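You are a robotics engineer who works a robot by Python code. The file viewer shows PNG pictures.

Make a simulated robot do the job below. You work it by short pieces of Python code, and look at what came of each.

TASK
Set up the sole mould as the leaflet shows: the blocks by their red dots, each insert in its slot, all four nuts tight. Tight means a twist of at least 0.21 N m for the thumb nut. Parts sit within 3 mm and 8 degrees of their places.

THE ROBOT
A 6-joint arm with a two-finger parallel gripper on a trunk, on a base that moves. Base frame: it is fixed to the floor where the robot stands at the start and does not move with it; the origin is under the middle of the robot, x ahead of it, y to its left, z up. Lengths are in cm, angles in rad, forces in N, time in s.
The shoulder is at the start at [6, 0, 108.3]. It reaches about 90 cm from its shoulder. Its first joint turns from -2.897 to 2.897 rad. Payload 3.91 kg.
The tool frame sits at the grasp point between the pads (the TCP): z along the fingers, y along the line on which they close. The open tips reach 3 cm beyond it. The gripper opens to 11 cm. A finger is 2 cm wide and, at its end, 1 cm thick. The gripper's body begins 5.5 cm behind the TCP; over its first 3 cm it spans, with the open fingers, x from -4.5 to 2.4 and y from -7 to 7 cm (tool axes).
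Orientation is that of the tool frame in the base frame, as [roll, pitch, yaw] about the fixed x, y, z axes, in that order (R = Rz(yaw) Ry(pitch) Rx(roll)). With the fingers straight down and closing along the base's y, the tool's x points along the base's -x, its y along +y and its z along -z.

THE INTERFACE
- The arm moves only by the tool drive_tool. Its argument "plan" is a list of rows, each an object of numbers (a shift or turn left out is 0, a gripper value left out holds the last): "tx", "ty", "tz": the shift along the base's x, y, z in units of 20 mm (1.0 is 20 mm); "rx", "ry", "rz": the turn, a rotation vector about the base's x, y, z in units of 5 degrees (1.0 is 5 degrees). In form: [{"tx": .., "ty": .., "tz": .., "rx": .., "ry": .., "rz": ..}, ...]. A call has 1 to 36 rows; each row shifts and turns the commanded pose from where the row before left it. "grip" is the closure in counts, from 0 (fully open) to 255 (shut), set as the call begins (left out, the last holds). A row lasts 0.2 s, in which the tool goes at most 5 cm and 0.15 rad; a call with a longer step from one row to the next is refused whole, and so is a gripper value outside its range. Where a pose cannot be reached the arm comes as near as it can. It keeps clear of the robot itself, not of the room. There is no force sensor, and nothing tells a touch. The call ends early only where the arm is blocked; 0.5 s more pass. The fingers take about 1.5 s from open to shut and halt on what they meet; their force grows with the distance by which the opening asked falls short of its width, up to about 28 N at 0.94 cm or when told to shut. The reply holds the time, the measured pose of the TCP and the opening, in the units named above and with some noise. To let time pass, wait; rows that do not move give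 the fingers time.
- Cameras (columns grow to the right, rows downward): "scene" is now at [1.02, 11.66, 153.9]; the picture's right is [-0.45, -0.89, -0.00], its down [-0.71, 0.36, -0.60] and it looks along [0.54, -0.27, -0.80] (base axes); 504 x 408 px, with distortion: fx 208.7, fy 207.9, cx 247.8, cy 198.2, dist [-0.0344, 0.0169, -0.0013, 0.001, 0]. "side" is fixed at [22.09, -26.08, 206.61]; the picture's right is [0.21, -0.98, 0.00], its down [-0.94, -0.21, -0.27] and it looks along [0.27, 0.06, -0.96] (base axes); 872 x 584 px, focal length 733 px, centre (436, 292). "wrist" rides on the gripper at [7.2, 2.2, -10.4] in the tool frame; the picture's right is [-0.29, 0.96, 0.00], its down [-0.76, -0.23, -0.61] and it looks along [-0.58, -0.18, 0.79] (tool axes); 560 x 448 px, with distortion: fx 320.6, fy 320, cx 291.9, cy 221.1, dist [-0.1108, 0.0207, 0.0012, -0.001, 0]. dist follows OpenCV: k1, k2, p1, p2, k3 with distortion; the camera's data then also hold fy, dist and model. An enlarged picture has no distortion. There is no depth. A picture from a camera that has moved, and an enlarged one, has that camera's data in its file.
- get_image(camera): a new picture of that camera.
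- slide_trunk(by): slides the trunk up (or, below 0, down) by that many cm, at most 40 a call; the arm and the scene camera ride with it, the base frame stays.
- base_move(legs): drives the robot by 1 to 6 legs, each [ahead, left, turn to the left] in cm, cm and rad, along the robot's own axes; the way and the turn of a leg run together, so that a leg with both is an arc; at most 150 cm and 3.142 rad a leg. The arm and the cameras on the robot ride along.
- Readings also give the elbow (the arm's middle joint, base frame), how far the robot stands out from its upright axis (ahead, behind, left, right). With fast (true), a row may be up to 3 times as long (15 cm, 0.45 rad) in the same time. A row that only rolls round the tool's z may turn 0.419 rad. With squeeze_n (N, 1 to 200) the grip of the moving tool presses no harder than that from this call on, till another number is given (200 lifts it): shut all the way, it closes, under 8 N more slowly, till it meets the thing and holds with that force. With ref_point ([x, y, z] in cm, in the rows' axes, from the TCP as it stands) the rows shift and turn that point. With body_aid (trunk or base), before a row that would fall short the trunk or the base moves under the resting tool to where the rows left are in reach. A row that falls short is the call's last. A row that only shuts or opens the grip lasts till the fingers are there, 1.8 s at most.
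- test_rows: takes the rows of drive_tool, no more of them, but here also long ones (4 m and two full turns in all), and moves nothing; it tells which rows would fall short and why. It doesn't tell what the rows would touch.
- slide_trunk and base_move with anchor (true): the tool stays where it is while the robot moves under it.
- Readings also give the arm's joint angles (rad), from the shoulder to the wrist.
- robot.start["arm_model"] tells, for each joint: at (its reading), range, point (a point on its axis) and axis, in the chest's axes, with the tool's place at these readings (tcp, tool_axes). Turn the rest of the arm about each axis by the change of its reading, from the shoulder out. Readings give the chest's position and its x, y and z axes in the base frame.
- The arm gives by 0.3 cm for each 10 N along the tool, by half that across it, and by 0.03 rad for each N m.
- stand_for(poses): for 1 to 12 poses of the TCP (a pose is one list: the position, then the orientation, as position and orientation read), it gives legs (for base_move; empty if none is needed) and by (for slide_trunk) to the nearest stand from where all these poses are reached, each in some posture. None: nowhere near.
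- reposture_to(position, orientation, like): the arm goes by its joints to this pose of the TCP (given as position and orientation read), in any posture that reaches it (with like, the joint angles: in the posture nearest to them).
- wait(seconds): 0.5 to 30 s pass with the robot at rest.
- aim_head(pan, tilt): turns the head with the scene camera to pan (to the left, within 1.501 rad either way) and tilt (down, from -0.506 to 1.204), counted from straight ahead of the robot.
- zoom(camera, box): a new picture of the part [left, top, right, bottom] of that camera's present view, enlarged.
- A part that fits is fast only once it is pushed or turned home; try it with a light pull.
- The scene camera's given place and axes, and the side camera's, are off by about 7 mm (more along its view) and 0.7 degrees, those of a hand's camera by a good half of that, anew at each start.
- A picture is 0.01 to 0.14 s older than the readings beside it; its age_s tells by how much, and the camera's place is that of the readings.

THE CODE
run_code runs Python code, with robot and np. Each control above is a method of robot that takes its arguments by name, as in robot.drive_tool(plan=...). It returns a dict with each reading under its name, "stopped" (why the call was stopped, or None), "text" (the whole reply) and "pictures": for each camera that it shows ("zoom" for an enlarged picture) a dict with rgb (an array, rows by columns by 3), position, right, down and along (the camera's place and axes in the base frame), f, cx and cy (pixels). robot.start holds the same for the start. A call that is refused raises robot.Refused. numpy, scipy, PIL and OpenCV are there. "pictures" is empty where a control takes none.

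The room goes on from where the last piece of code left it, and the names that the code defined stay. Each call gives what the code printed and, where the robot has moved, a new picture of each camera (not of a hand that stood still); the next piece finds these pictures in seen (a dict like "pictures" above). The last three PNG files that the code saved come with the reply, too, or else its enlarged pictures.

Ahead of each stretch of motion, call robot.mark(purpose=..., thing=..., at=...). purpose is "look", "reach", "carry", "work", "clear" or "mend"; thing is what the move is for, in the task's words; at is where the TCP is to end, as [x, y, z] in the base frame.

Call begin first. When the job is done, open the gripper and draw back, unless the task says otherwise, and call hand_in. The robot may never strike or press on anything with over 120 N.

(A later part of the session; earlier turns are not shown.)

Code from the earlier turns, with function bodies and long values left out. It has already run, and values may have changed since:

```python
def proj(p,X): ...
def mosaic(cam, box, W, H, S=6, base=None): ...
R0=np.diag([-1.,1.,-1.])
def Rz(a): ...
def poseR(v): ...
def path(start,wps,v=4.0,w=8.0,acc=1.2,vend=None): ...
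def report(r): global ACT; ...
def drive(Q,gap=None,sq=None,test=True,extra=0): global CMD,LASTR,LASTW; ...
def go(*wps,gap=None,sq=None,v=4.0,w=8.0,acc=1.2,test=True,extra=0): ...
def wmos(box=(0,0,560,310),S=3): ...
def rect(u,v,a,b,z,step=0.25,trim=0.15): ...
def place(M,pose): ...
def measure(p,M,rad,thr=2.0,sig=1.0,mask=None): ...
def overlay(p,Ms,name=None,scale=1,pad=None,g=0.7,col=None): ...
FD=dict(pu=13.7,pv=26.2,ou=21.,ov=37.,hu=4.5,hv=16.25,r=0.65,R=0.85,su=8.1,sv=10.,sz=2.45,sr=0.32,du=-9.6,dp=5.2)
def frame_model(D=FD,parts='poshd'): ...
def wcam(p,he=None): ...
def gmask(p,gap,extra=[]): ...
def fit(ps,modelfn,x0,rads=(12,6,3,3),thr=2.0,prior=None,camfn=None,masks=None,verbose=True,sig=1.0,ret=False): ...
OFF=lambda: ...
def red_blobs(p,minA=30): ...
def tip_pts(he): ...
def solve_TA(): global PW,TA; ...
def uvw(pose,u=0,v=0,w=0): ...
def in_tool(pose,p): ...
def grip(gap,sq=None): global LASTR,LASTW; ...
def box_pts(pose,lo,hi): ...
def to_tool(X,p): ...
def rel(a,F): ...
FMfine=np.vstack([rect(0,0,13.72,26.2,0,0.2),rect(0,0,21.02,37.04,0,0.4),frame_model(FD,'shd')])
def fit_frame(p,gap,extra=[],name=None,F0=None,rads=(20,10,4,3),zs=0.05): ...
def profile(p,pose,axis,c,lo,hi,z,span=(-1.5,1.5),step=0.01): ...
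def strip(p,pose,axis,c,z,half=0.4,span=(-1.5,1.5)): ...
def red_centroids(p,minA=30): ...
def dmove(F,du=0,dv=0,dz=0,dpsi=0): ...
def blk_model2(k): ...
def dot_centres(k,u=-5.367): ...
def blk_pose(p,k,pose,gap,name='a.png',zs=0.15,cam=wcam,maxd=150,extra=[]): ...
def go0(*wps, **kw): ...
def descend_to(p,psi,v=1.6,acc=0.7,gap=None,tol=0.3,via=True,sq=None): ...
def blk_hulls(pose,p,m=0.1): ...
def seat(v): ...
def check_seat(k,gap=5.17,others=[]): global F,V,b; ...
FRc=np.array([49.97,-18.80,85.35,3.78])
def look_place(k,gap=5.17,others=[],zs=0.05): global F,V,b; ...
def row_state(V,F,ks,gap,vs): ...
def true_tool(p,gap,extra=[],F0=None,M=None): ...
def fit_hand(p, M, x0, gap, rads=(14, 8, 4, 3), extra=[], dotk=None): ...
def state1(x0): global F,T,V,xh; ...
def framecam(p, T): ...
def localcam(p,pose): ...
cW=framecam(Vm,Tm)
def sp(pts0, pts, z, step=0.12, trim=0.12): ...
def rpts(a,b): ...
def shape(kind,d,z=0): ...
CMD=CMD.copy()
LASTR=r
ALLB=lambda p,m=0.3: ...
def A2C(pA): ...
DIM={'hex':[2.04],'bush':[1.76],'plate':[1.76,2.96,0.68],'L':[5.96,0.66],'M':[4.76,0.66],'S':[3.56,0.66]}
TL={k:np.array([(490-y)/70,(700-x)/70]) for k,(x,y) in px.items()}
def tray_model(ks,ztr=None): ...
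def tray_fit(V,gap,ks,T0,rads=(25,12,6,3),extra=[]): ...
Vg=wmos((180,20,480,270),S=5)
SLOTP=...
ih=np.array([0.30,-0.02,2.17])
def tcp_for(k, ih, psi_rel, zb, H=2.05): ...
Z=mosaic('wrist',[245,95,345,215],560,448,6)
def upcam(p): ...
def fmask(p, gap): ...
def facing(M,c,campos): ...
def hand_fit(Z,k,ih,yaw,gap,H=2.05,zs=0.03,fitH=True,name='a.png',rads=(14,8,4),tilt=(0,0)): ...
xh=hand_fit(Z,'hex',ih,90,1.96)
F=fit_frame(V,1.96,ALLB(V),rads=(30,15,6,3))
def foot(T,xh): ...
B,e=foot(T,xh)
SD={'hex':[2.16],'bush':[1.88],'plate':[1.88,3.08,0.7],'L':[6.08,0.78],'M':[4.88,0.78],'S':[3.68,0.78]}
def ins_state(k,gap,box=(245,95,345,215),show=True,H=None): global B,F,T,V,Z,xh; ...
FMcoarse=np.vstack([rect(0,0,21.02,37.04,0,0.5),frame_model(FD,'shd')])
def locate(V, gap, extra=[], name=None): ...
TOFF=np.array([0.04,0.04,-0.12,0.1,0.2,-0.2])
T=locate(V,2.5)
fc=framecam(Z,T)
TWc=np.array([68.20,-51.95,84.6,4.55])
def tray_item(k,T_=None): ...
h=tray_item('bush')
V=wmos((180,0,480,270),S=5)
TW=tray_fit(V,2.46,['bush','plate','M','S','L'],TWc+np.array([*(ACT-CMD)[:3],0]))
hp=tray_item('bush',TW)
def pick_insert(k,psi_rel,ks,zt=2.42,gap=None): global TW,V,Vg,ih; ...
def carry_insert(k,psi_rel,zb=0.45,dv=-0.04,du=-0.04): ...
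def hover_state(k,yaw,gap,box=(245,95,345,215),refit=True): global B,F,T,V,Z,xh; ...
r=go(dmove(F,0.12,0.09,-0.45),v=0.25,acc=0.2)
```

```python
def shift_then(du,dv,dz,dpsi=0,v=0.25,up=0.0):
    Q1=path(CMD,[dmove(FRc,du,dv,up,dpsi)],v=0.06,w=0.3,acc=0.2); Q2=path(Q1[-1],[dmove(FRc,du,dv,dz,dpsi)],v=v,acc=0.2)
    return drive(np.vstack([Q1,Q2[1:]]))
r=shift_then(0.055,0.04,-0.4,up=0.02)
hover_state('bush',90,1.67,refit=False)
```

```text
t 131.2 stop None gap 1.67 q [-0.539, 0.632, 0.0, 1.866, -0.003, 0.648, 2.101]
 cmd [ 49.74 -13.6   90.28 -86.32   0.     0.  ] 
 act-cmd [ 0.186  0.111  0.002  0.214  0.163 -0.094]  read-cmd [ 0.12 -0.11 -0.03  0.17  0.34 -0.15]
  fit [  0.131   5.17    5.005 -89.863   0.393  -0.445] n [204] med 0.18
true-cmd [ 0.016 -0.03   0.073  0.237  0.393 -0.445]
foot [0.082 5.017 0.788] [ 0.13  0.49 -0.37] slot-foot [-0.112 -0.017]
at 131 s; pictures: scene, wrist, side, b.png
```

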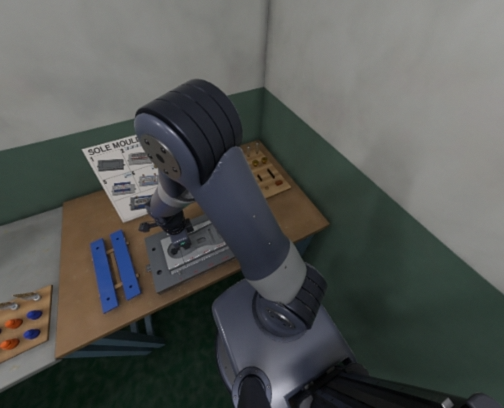

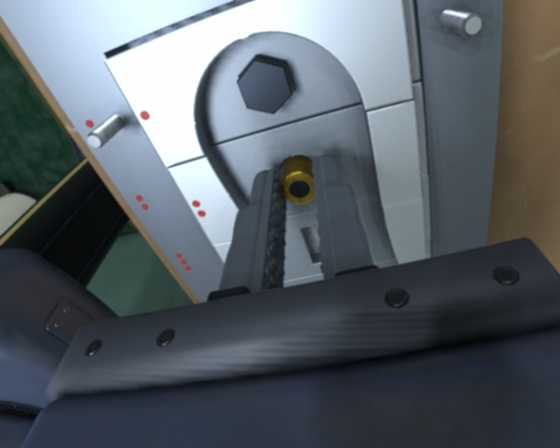

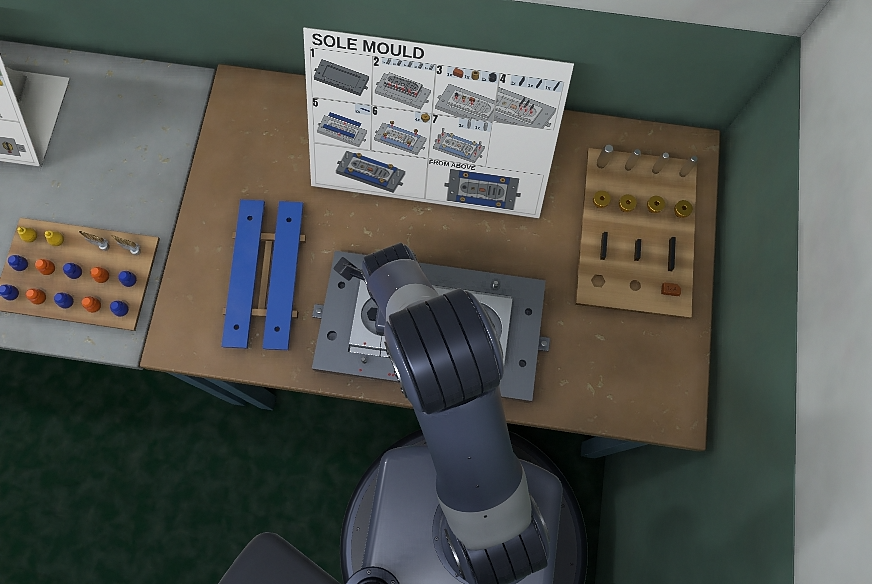

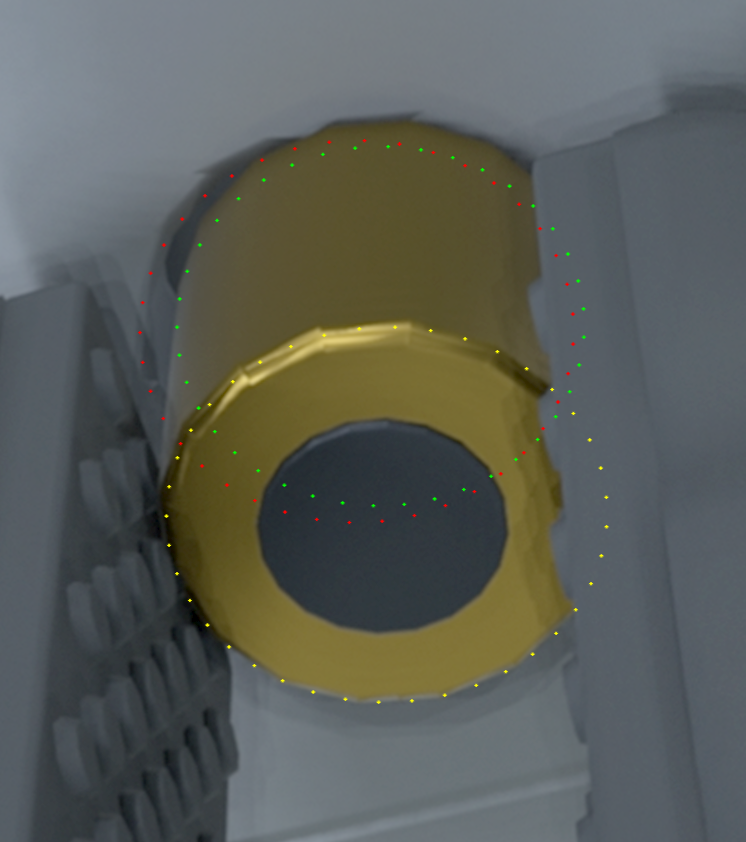

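```python
robot.mark(purpose='work',thing='press the brass bush home',at=[49.7,-13.6,89.5])
r=go(dmove(F,-0.07,0,-0.15),dmove(F,-0.07,0,-0.8),dmove(F,-0.07,0,-1.5),v=0.3,acc=0.2)
hover_state('bush',90,1.67,refit=False)
```

```text
t 132.8 stop None gap 1.67 q [-0.541, 0.658, 0.0, 1.869, -0.005, 0.618, 2.105]
 cmd [ 49.67 -13.61  88.78 -86.32   0.     0.  ] 
 act-cmd [ 0.142  0.107  0.44   0.283  0.313 -0.065]  read-cmd [ 0.21 -0.12  0.46  0.17  0.34 -0.15]
  fit [  0.127   5.193   3.56  -89.829   0.417  -0.611] n [118] med 0.14
true-cmd [ 0.082 -0.007  0.128  0.271  0.417 -0.611]
foot [ 0.066  5.038 -0.657] [ 0.17  0.65 -0.39] slot-foot [-0.096 -0.038]
at 133 s; pictures: scene, wrist, side, b.png
```

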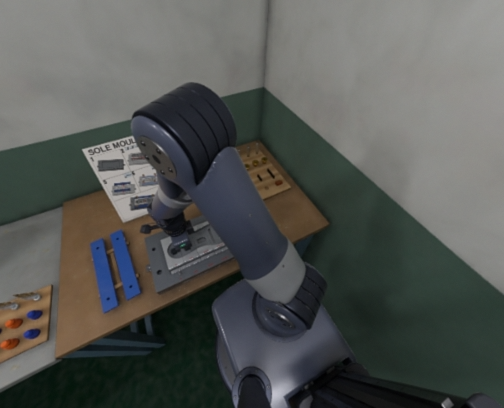

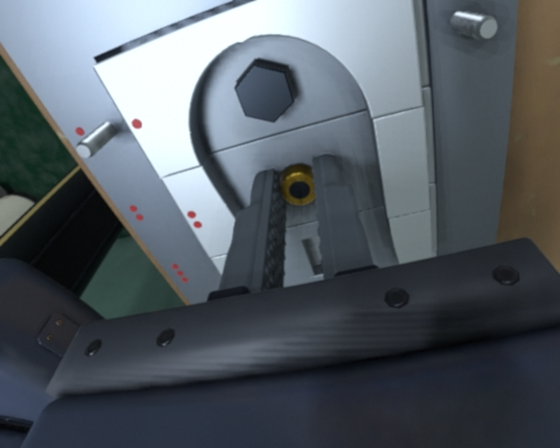

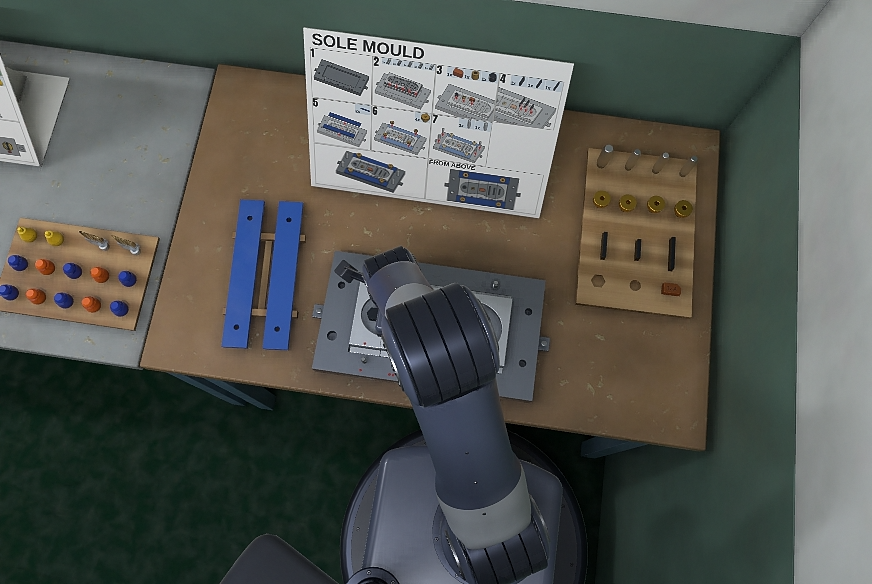

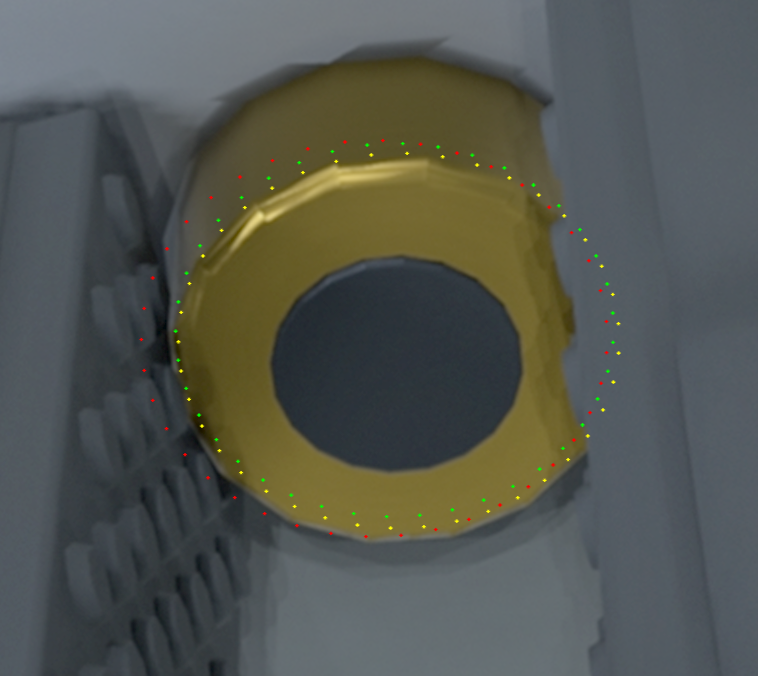

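```python
def locate(V,gap,extra=[],name=None):
    Tc=np.array([*rel(CMD,FRc),CMD[4],CMD[5]]); o=OFF(); Ta=Tc+np.array([*(Rz(-np.radians(FRc[3]))@o[:3]),*o[3:]])+np.array([-0.1,-0.07,0.05,0,0.1,-0.2])
    if '_f' not in V: V['_f']=V['rgb'].astype(np.float32)
    mk=gmask(V,gap,ALLB(V)+extra); cf=lambda p,x:framecam(p,x); best=None
    for T0 in (Ta,Tc+TOFF):
        pr=lambda x:(x-T0)/np.array([0.15,0.15,0.15,0.3,0.3,0.3])
        x=fit(V,lambda x:FMcoarse,T0,rads=(18,10,5),camfn=cf,masks=[mk],prior=pr,thr=1.5,verbose=False)
        x=fit(V,lambda x:FMfine,x,rads=(4,3),camfn=cf,masks=[mk],prior=pr,thr=1.2,verbose=False)
        pt,n,ok=measure(cf(V,x),FMfine,3,1.2,mask=mk); e=np.abs(((proj(cf(V,x),FMfine[:,:3])-pt)*n).sum(1)); sc=int((ok&(e<0.8)).sum())
        if best is None or sc>best[0]: best=(sc,x)
    print('  tool',best[1].round(3),'inliers',best[0])
    if name: overlay(framecam(V,best[1]),[FMfine],name,0.7)
    return best[1]
Tp=locate(V,1.67); xp=hand_fit(Z,'bush',R0@xh[:3]-[0,0,0.08],90,1.67,H=0.8,zs=0.05,name=None,rads=(8,4,3))
robot.mark(purpose='work',thing='light pull on the brass bush',at=[49.7,-13.6,89.7])
r=go(dmove(F,0,0,0.9),v=0.3,acc=0.2)
hover_state('bush',90,1.67,refit=False); xq=hand_fit(Z,'bush',R0@xp[:3],90,1.67,H=0.9,zs=0.05,name=None,rads=(8,4,3))
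```

```text
tool [  0.061   5.178   3.984 -89.856   0.35   -0.345] inliers 174
  fit [ 0.132 -0.021 -2.368 90.     0.898 -0.008 -0.026] n [36] med 0.54
t 134.0 stop None gap 1.67 q [-0.538, 0.651, 0.0, 1.874, -0.003, 0.62, 2.101]
 cmd [ 49.67 -13.61  89.68 -86.32   0.     0.  ] 
 act-cmd [ 0.094  0.007 -0.289  0.107  0.106 -0.246]  read-cmd [ 0.2  -0.22 -0.46  0.17  0.34 -0.15]
  tool [  0.036   5.088   4.036 -89.859   0.351  -0.442] inliers 175
true-cmd [-0.009 -0.113 -0.296  0.241  0.351 -0.442]
foot [-0.012  4.937 -0.181] [ 0.14  0.48 -0.33] slot-foot [-0.018  0.063]
  fit [ 0.144 -0.035 -2.363 90.     0.869  0.019 -0.019] n [36] med 0.53
at 134 s; pictures: scene, wrist, side, b.png
```

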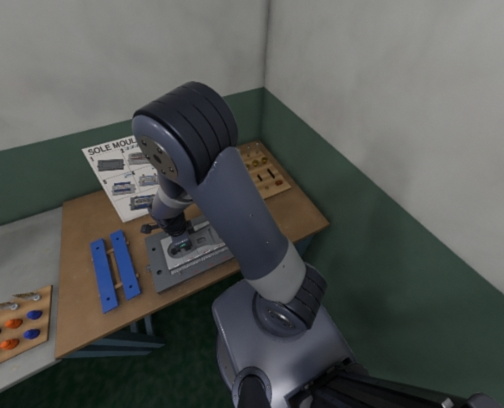

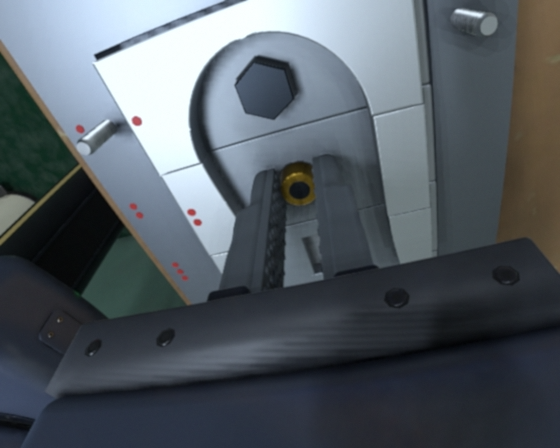

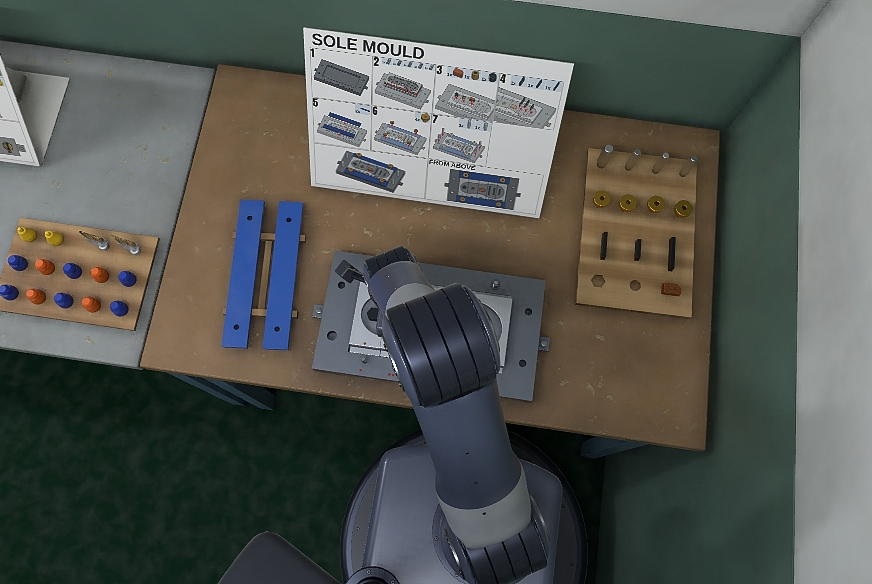

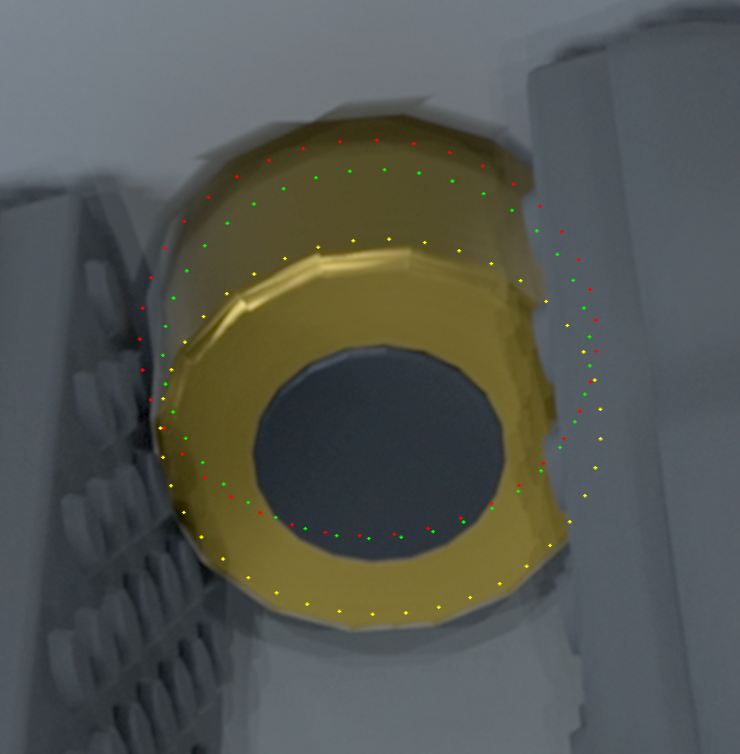

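```python
xh[:3]=xq[:3]
r=go(dmove(F,0,0.03,0.33),v=0.2,acc=0.2)
hover_state('bush',90,1.67,refit=False); xq=hand_fit(Z,'bush',R0@xq[:3],90,1.67,H=1.0,zs=0.05,name=None,rads=(8,4,3))
```

```text
t 134.8 stop None gap 1.67 q [-0.541, 0.641, 0.0, 1.873, -0.005, 0.632, 2.107]
 cmd [ 49.67 -13.58  90.01 -86.32   0.     0.  ] 
 act-cmd [ 0.132  0.013 -0.096  0.141  0.245 -0.133]  read-cmd [ 0.27 -0.19 -0.27  0.17  0.34 -0.15]
  tool [  0.015   5.155   4.456 -89.883   0.406  -0.355] inliers 163
true-cmd [-0.03  -0.076 -0.206  0.217  0.406 -0.355]
foot [-0.047  4.983  0.33 ] [ 0.11  0.4  -0.38] slot-foot [0.017 0.017]
  fit [ 0.129 -0.044 -2.359 90.     1.268 -0.013 -0.002] n [37] med 0.92
at 135 s; pictures: scene, wrist, side, b.png
```

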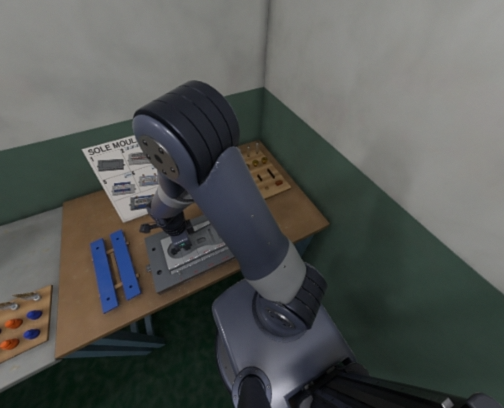

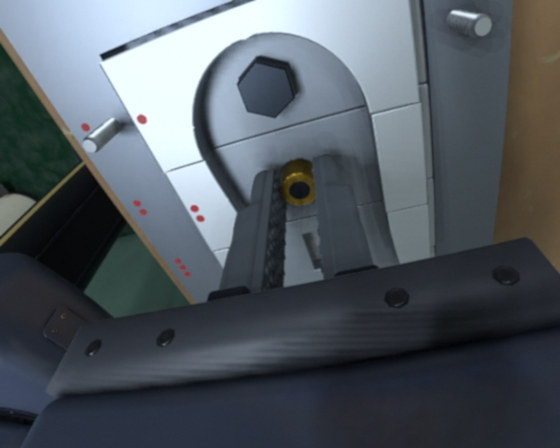

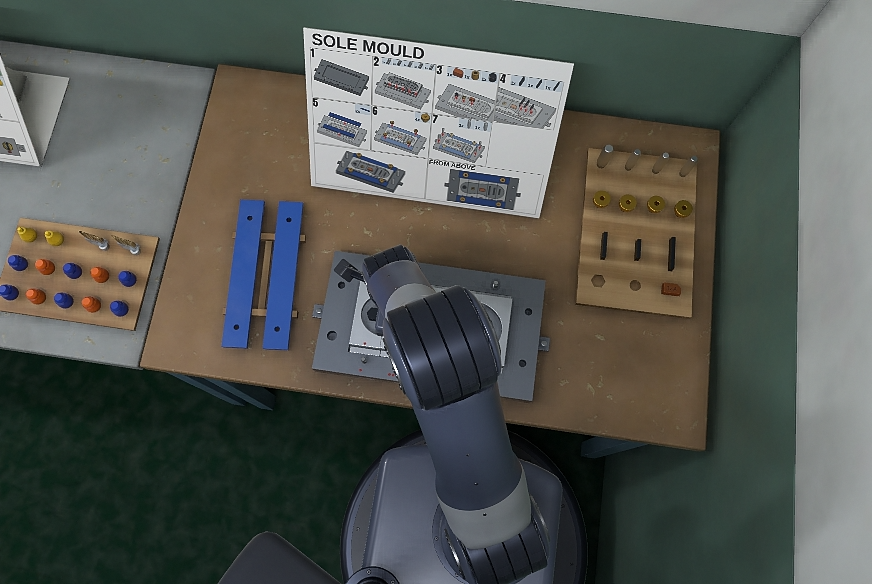

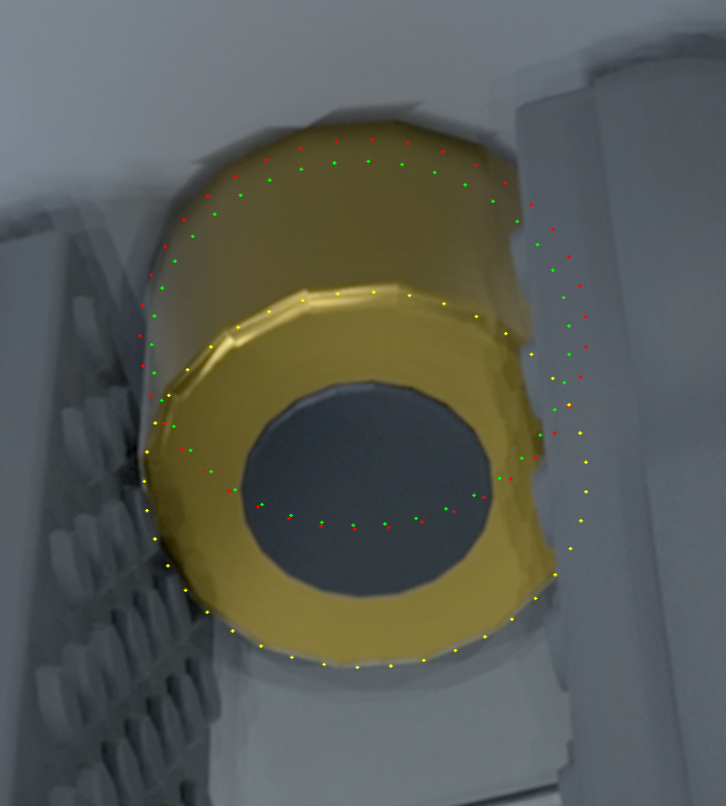

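```python
robot.mark(purpose='carry',thing='brass bush insert',at=[49.7,-13.6,89.4])
r=go(dmove(F,0,0,-0.5),v=0.25,acc=0.2)
robot.mark(purpose='clear',thing='brass bush insert',at=[49.7,-13.6,92.5])
r=grip(2.6)
for k in ('hex','plate'):
    M=shape(k,SD[k]); far=facing(place(M,[*SLOTP[k],0,0]),np.array([*SLOTP[k],0]),cW['position'])<-0.5
    print(k,'slot bottom z',fit(cW,lambda x:place(M[far],[*SLOTP[k],x[0],0]),[0.0],rads=(8,4,3),thr=0.8,verbose=False))
h=tray_item('plate')
robot.mark(purpose='reach',thing='orange plate insert',at=[65.2,-58.4,87.0])
r=go((CMD[0],CMD[1],91.6),(51.3,-18,93.0),(63.5,-53,92.0),(h[0],h[1]+0.2,90.2),(h[0],h[1],89.2,h[3]-90))
V=wmos((180,0,480,270),S=4); TW=tray_fit(V,2.6,['plate','M','S','L'],TWc+np.array([*(ACT-CMD)[:3],0]))
overlay(wcam(V),[place(tray_model(['plate','M','S','L'],-1.26),TW)],'a.png',0.8)
hp=tray_item('plate',TW); print('in tool',in_tool([*hp[:3],hp[3]-90],V))
```

```text
t 135.8 stop None gap 1.67 q [-0.541, 0.653, 0.0, 1.874, -0.007, 0.618, 2.107]
 cmd [ 49.67 -13.58  89.51 -86.32   0.     0.  ] 
 act-cmd [ 0.122  0.012 -0.201  0.266  0.233 -0.055]  read-cmd [ 0.23 -0.24 -0.28  0.17  0.34 -0.15]
t 136.5 stop None gap 2.59 q [-0.543, 0.654, 0.0, 1.874, -0.009, 0.616, 2.11]
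 cmd [ 49.67 -13.58  89.51 -86.32   0.     0.  ] 
 act-cmd [ 0.042 -0.001 -0.139  0.136  0.331 -0.027]  read-cmd [ 0.12 -0.16 -0.23  0.17  0.4  -0.09]
hex slot bottom z [0.0727078]
plate slot bottom z [0.02747228]
t 141.0 stop None gap 2.59 q [0.541, 0.922, 0.0, 1.316, -0.003, 0.897, 1.012]
 cmd [ 65.24 -58.43  89.2  -85.48   0.     0.  ] 
 act-cmd [ 0.095  0.156 -0.196 -0.171  0.241  0.156]  read-cmd [ 0.18 -0.15 -0.26 -0.1   0.29  0.21]
  fit [ 68.302 -51.708  84.357   4.672] n [236] med 0.41
in tool (array([0.098, 0.014, 4.647]), np.float64(0.293))
at 141 s; pictures: scene, wrist, side, a.png
```

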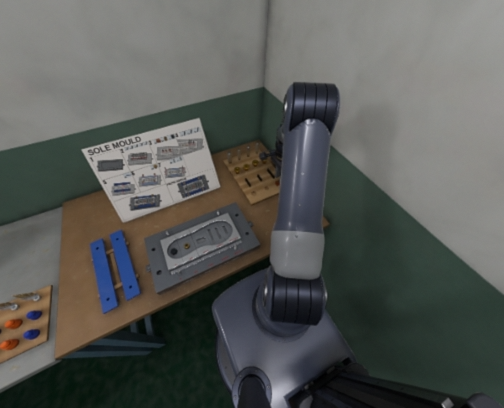

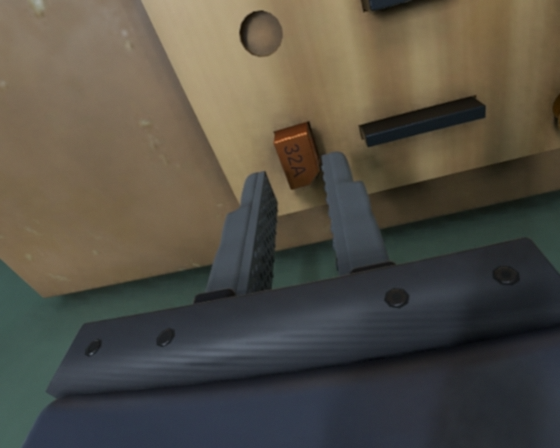

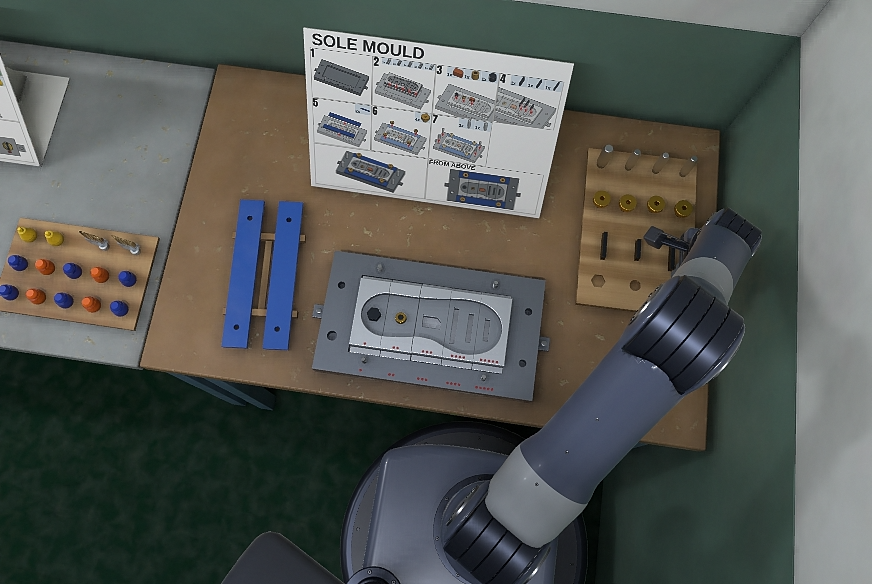

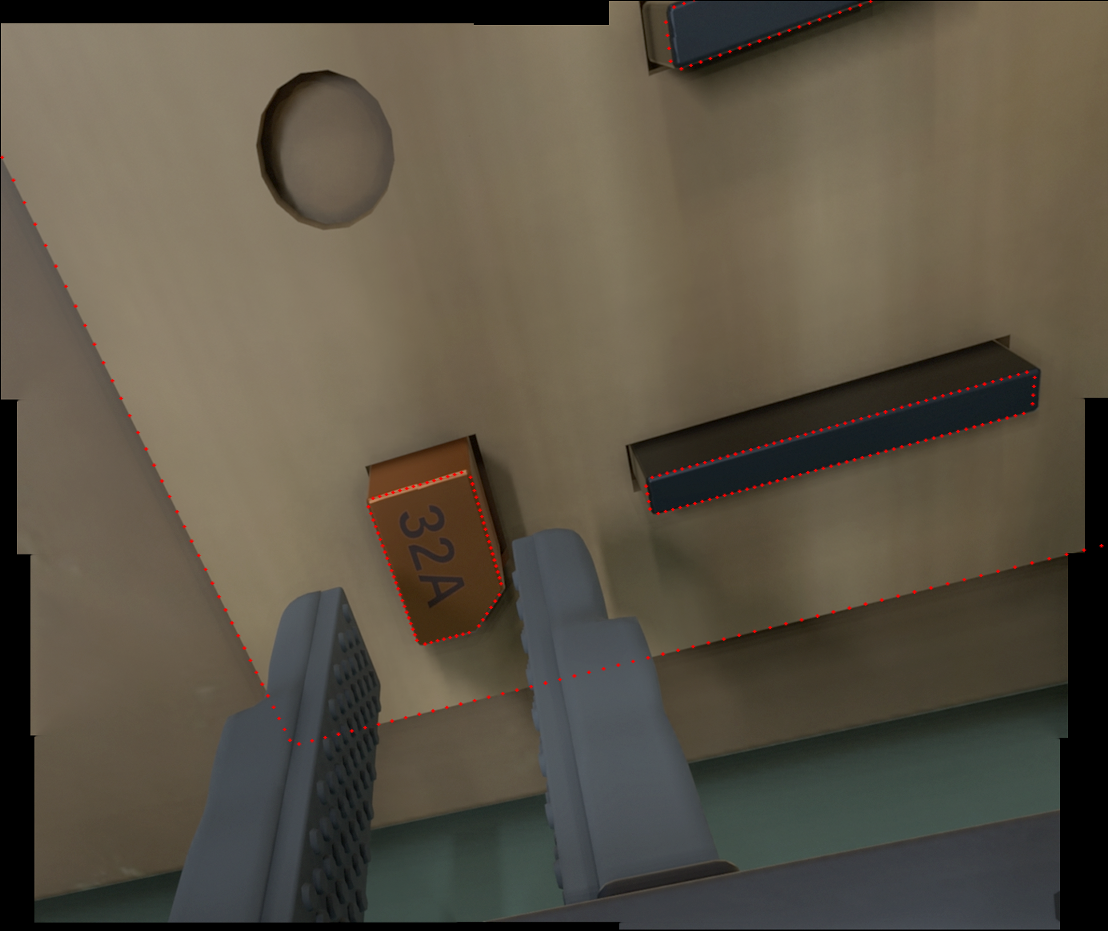

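```python
r=pick_insert('plate',-90,['plate','M','S','L'])
assert 1.55<r['finger_gap']<1.9
robot.mark(purpose='carry',thing='orange plate insert',at=[50.0,-19.0,89.5])
r=carry_insert('plate',-90,zb=0.3,du=0.03,dv=0.03)
hover_state('plate',90,r['finger_gap'],box=(245,85,345,225))
```

```text
t 142.3 stop None gap 2.59 q [0.539, 0.967, 0.0, 1.316, -0.003, 0.853, 1.005]
 cmd [ 65.26 -58.35  86.97 -85.18   0.     0.  ] 
 act-cmd [ 0.103 -0.069 -0.234  0.124  0.173  0.066]  read-cmd [ 0.22 -0.2  -0.37  0.12  0.34  0.03]
  fit [ 68.316 -51.972  84.349   4.715] n [210] med 0.32
before grip (array([-0.034,  0.005,  2.39 ]), np.float64(-0.253))
t 143.1 stop None gap 1.7 q [0.539, 0.965, 0.0, 1.316, -0.005, 0.855, 1.005]
 cmd [ 65.26 -58.35  86.97 -85.18   0.     0.  ] 
 act-cmd [ 0.092 -0.048 -0.193  0.121  0.162  0.009]  read-cmd [ 0.21 -0.17 -0.34  0.12  0.34 -0.03]
  fit [ 68.273 -51.967  84.401   4.827] n [174] med 0.35
after grip (array([-0.055, -0.014,  2.38 ]), np.float64(-0.137))
17
t 147.5 stop None gap 1.7 q [-0.408, 0.579, 0.0, 1.95, -0.012, 0.614, 1.984]
 cmd [ 50.02 -18.88  90.92 -86.32   0.     0.  ] 
 act-cmd [ 0.021 -0.076 -0.212 -0.007  0.354  0.044]  read-cmd [ 0.14 -0.16 -0.29 -0.12  0.34  0.15]
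  fit [ 0.045  0.002 -2.379 90.006  1.77   0.01  -0.084] n [47] med 0.49
  tool [  0.044  -0.155   5.433 -90.113   0.504  -0.019] inliers 183
true-cmd [ 0.004 -0.07  -0.132 -0.013  0.504 -0.019]
foot [ 0.045 -0.239  1.285] [-0.11  0.03 -0.59] slot-foot [-0.045  0.079]
at 147 s; pictures: scene, wrist, side, a.png, b.png
```

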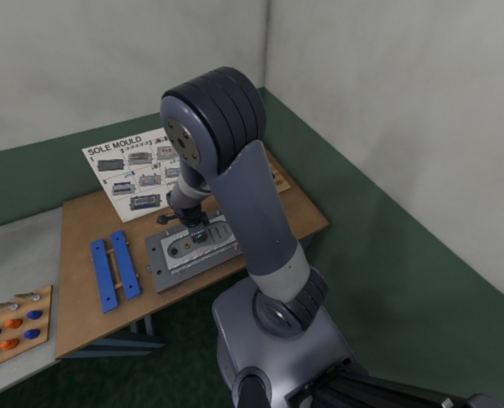

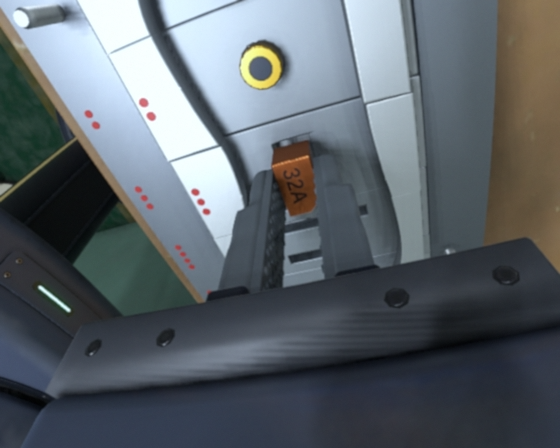

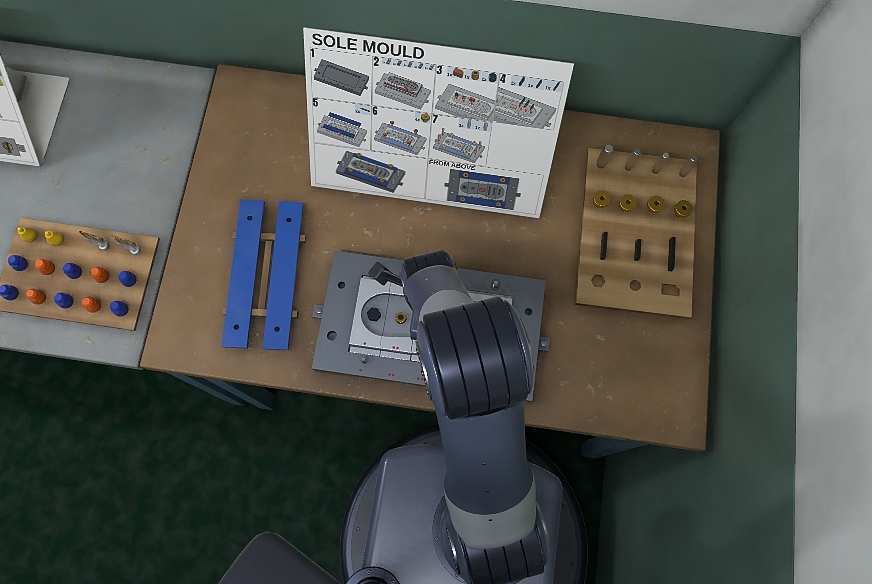

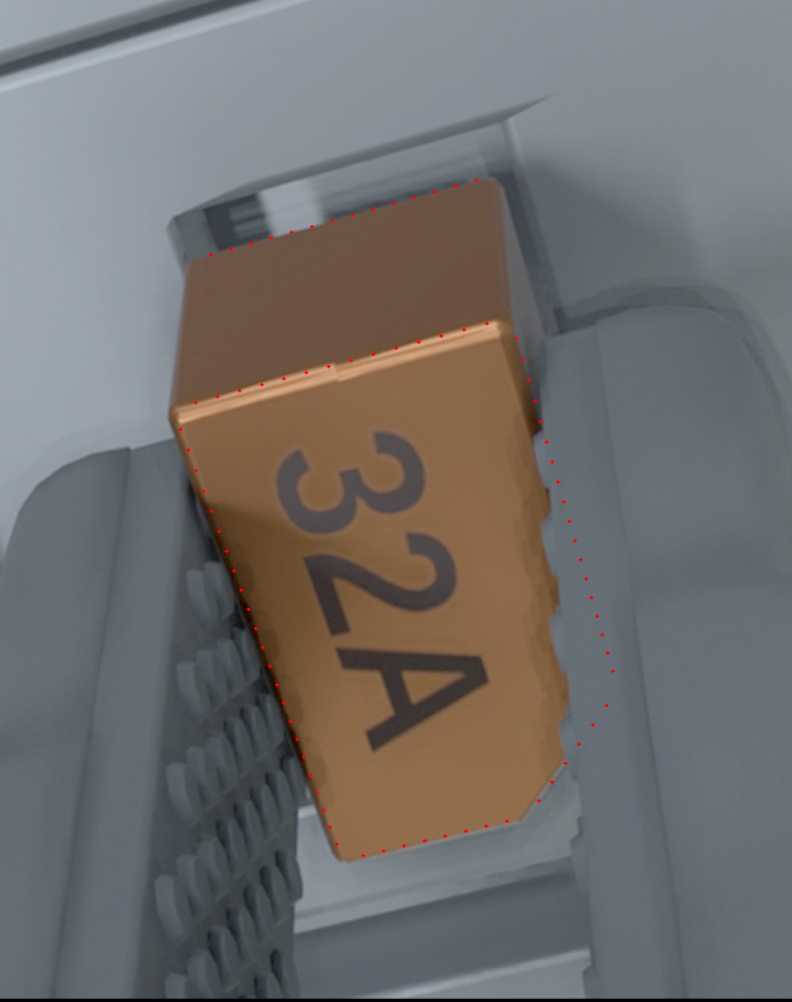

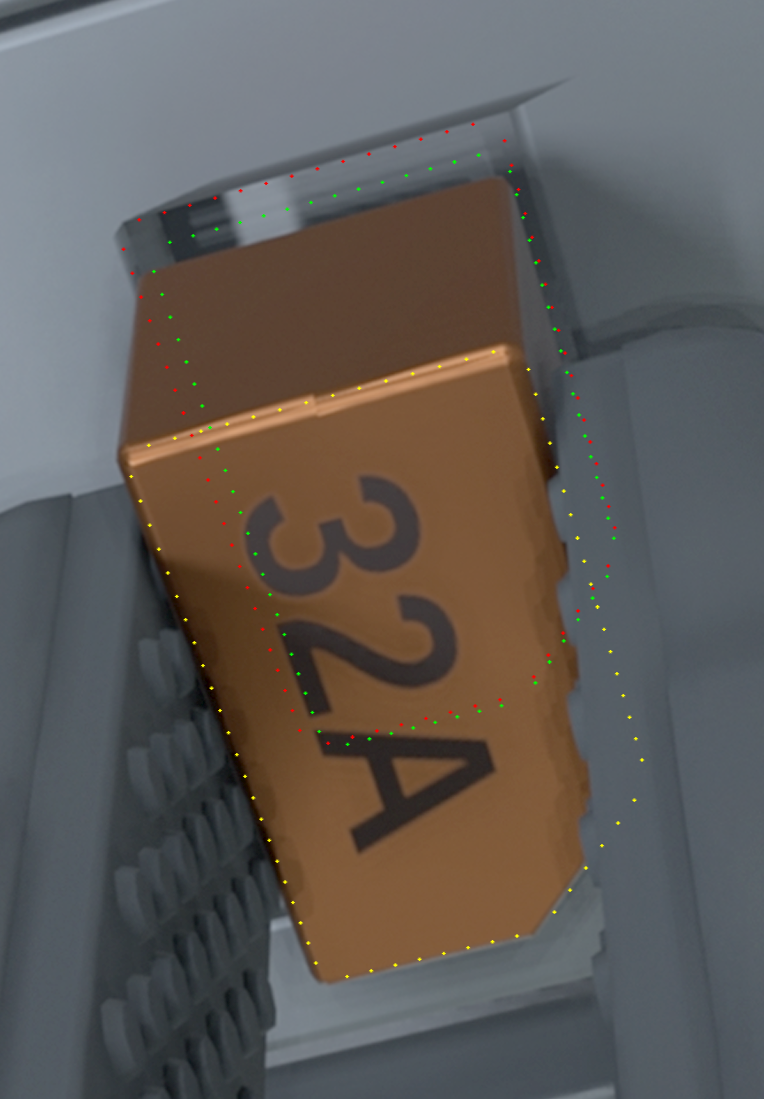

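```python
SLOTP['plate']=np.array([0.012,-0.145])
r=shift_then(-0.03,0.075,-0.6,up=-0.1)
hover_state('plate',90,1.7,box=(245,85,345,225),refit=False)
```

```text
t 149.1 stop None gap 1.7 q [-0.41, 0.595, 0.0, 1.951, -0.014, 0.595, 1.984]
 cmd [ 49.98 -18.81  90.32 -86.32   0.     0.  ] 
 act-cmd [ 0.232  0.042 -0.262 -0.085  0.367  0.075]  read-cmd [ 0.31 -0.33 -0.3  -0.12  0.34  0.15]
  tool [  0.031  -0.122   4.892 -90.105   0.51   -0.008] inliers 181
true-cmd [ 0.021 -0.112 -0.073 -0.005  0.51  -0.008]
foot [ 0.032 -0.207  0.744] [-0.1   0.02 -0.59] slot-foot [-0.02   0.062]
at 149 s; pictures: scene, wrist, side, b.png
```

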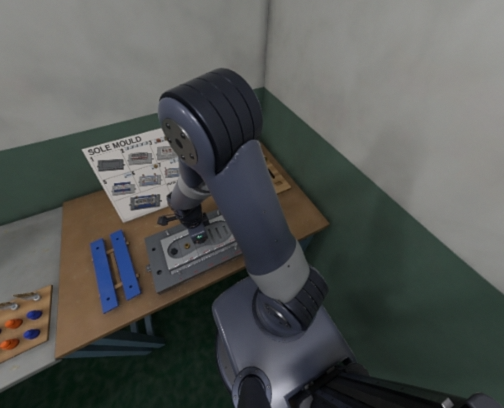

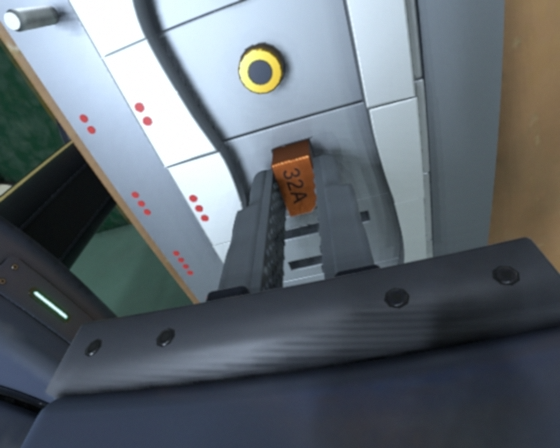

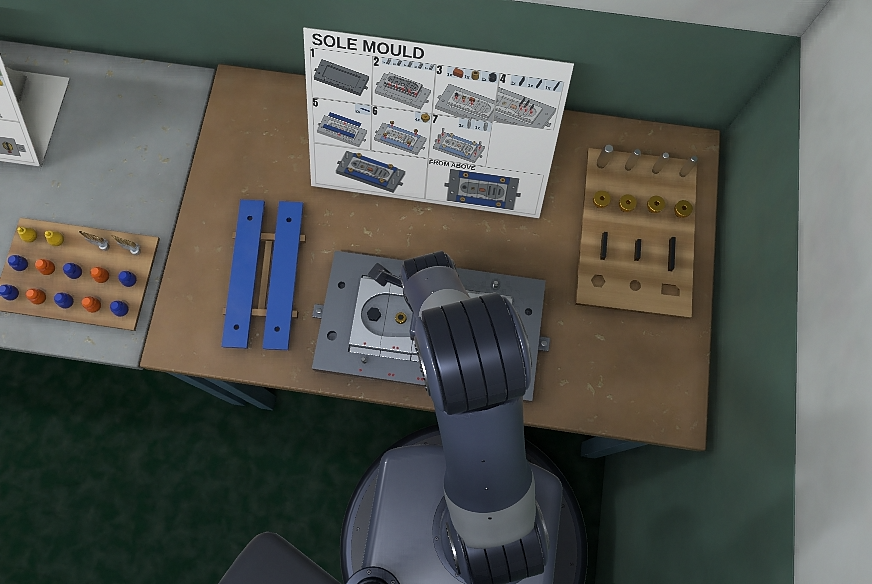

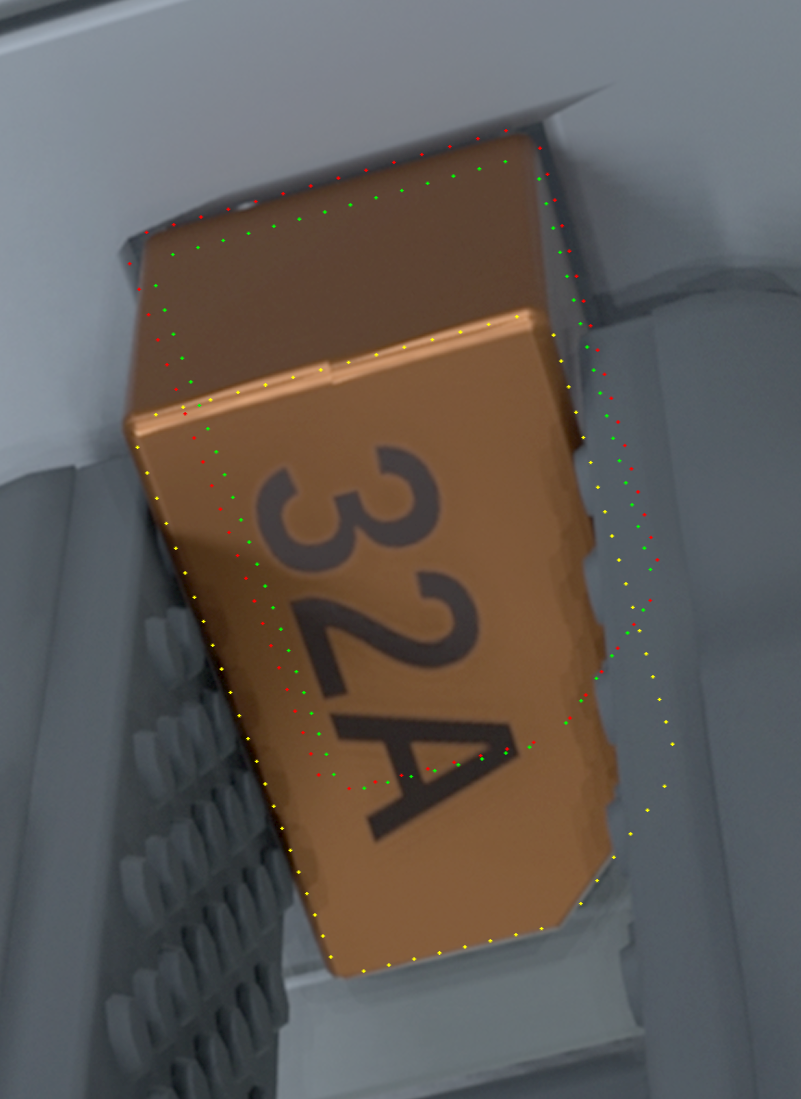

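```python
import inspect
print(CMD)
robot.mark(purpose="carry", thing="orange plate", at=[49.98,-18.77,89.47])
go(dmove(FRc,0,+0.04,-0.15),dmove(FRc,0,0.04,-0.85),v=0.3,acc=0.2)
r_=hover_state('plate',90,1.7,box=(245,85,345,225),refit=False)
print(CMD)
```

```text
[ 49.98067046 -18.8098179   90.315      -86.32         0.           0.        ]
t 150.3 stop None gap 1.7 q [-0.412, 0.616, 0.0, 1.955, -0.016, 0.569, 1.988]
 cmd [ 49.98 -18.77  89.46 -86.32   0.     0.  ] 
 act-cmd [ 0.175 -0.072 -0.138  0.014  0.268  0.181]  read-cmd [ 0.16 -0.37 -0.23  0.06  0.46  0.21]
  tool [ -0.004  -0.153   4.093 -90.105   0.523  -0.051] inliers 162
true-cmd [-0.014 -0.182 -0.022 -0.005  0.523 -0.051]
foot [-0.006 -0.238 -0.055] [-0.1   0.06 -0.61] slot-foot [0.018 0.093]
[ 49.97803344 -18.76990492  89.465      -86.32         0.           0.        ]
at 150 s; pictures: scene, wrist, side, b.png
```

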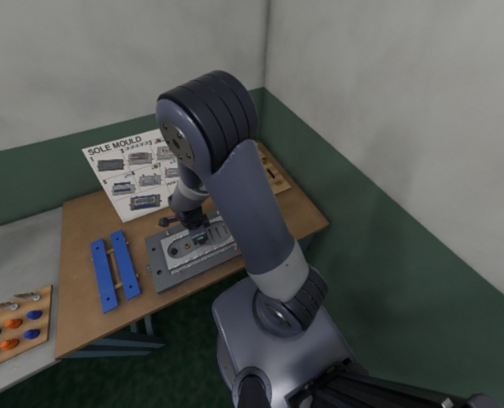

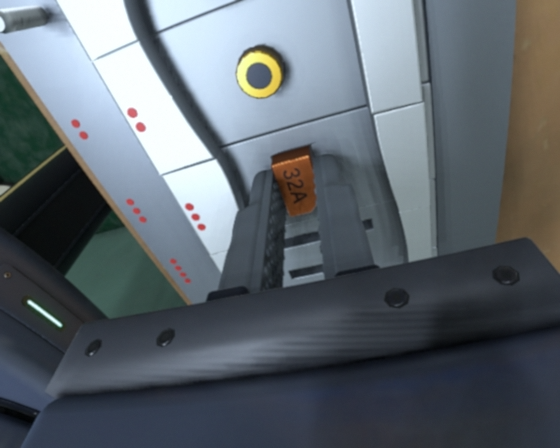

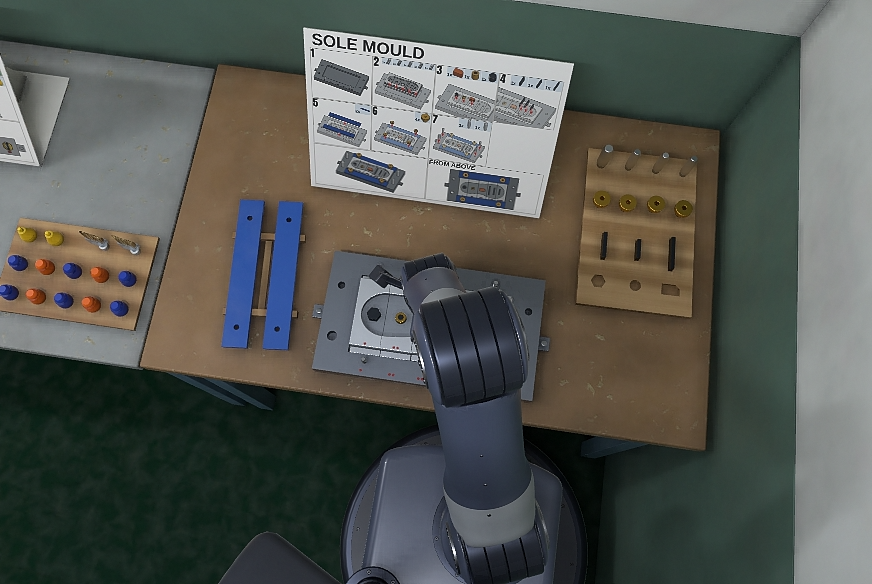

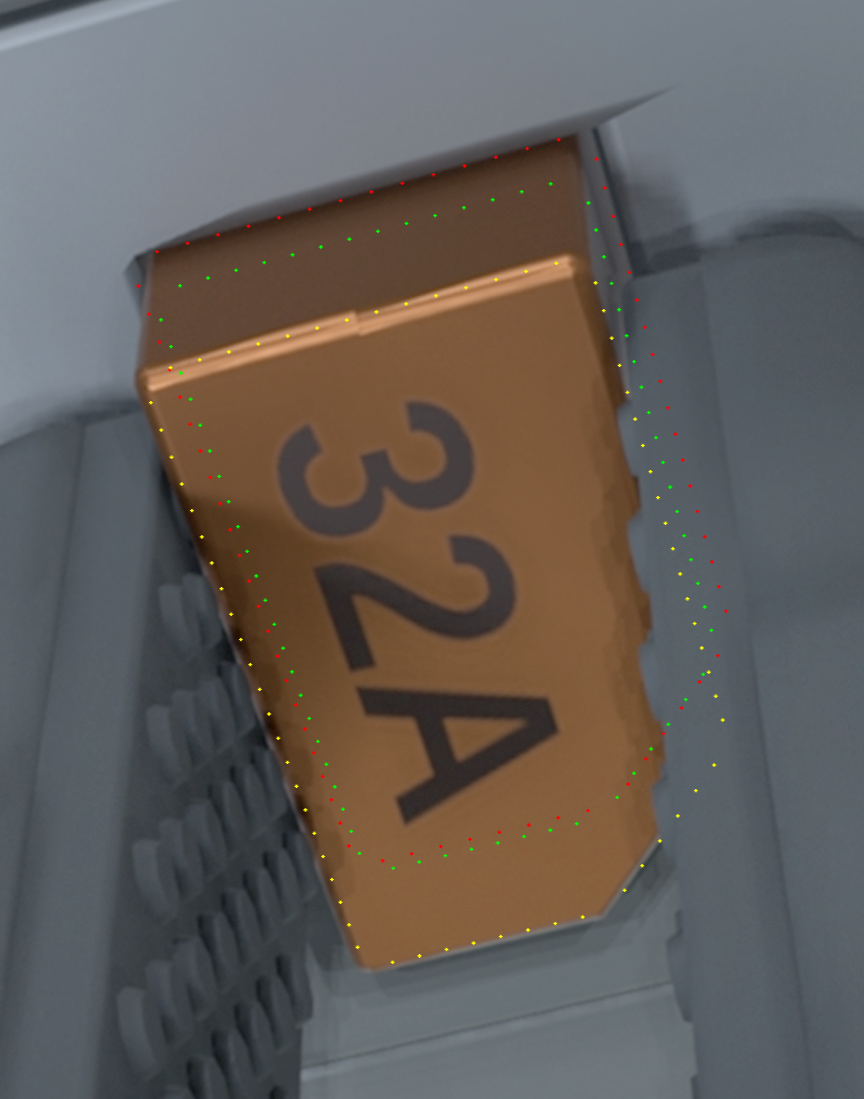

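```python
robot.mark(purpose="clear", thing="orange plate", at=[CMD[0],CMD[1],92.0])
grip(2.3)
def to_tray(k,gap=None,zh=89.2,psi_rel=0):
    hp=tray_item(k); p=np.array([hp[0],hp[1],zh]); d=p[:2]-CMD[:2]; e=d/np.linalg.norm(d)
    Q=path(CMD,[(CMD[0],CMD[1],CMD[2]+1.8),(*(CMD[:2]+3*e),93.0,CMD[3]+0.08*(hp[3]+psi_rel-CMD[3])),(*(p[:2]-5*e),92.5,hp[3]+psi_rel),tuple(p)],v=4,acc=1.1); print(len(Q))
    return drive(Q,gap=gap)
hp=tray_item('L')
robot.mark(purpose="reach", thing="long blade", at=[hp[0],hp[1],87.0])
r=to_tray('L')
V=wmos((180,0,480,270),S=4); ks=['L','S','M']
TW=tray_fit(V,r['finger_gap'],ks,TWc+[*(ACT-CMD)[:3],0])
overlay(wcam(V),[place(tray_model(ks,-1.26),TW)],'a.png',1)
print(TW-TWc)
```

```text
t 150.8 stop None gap 2.33 q [-0.41, 0.62, 0.0, 1.955, -0.01, 0.571, 1.981]
 cmd [ 49.98 -18.77  89.46 -86.32   0.     0.  ] 
 act-cmd [-0.033 -0.009 -0.278 -0.085  0.367 -0.017]  read-cmd [ 0.19 -0.3  -0.31  0.11  0.46 -0.09]
19
t 155.4 stop None gap 2.33 q [0.48, 1.045, 0.0, 1.056, 0.002, 1.037, -0.503]
 cmd [ 71.78 -57.75  89.2    4.56   0.     0.  ] 
 act-cmd [ 0.071 -0.167 -0.122 -0.067  0.064  0.014]  read-cmd [ 0.2  -0.29 -0.13 -0.11  0.11  0.03]
  fit [ 68.192 -51.909  84.509   4.711] n [179] med 0.61
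[-0.00822843  0.04123536 -0.09056833  0.16136847]
at 155 s; pictures: scene, wrist, side, a.png
```

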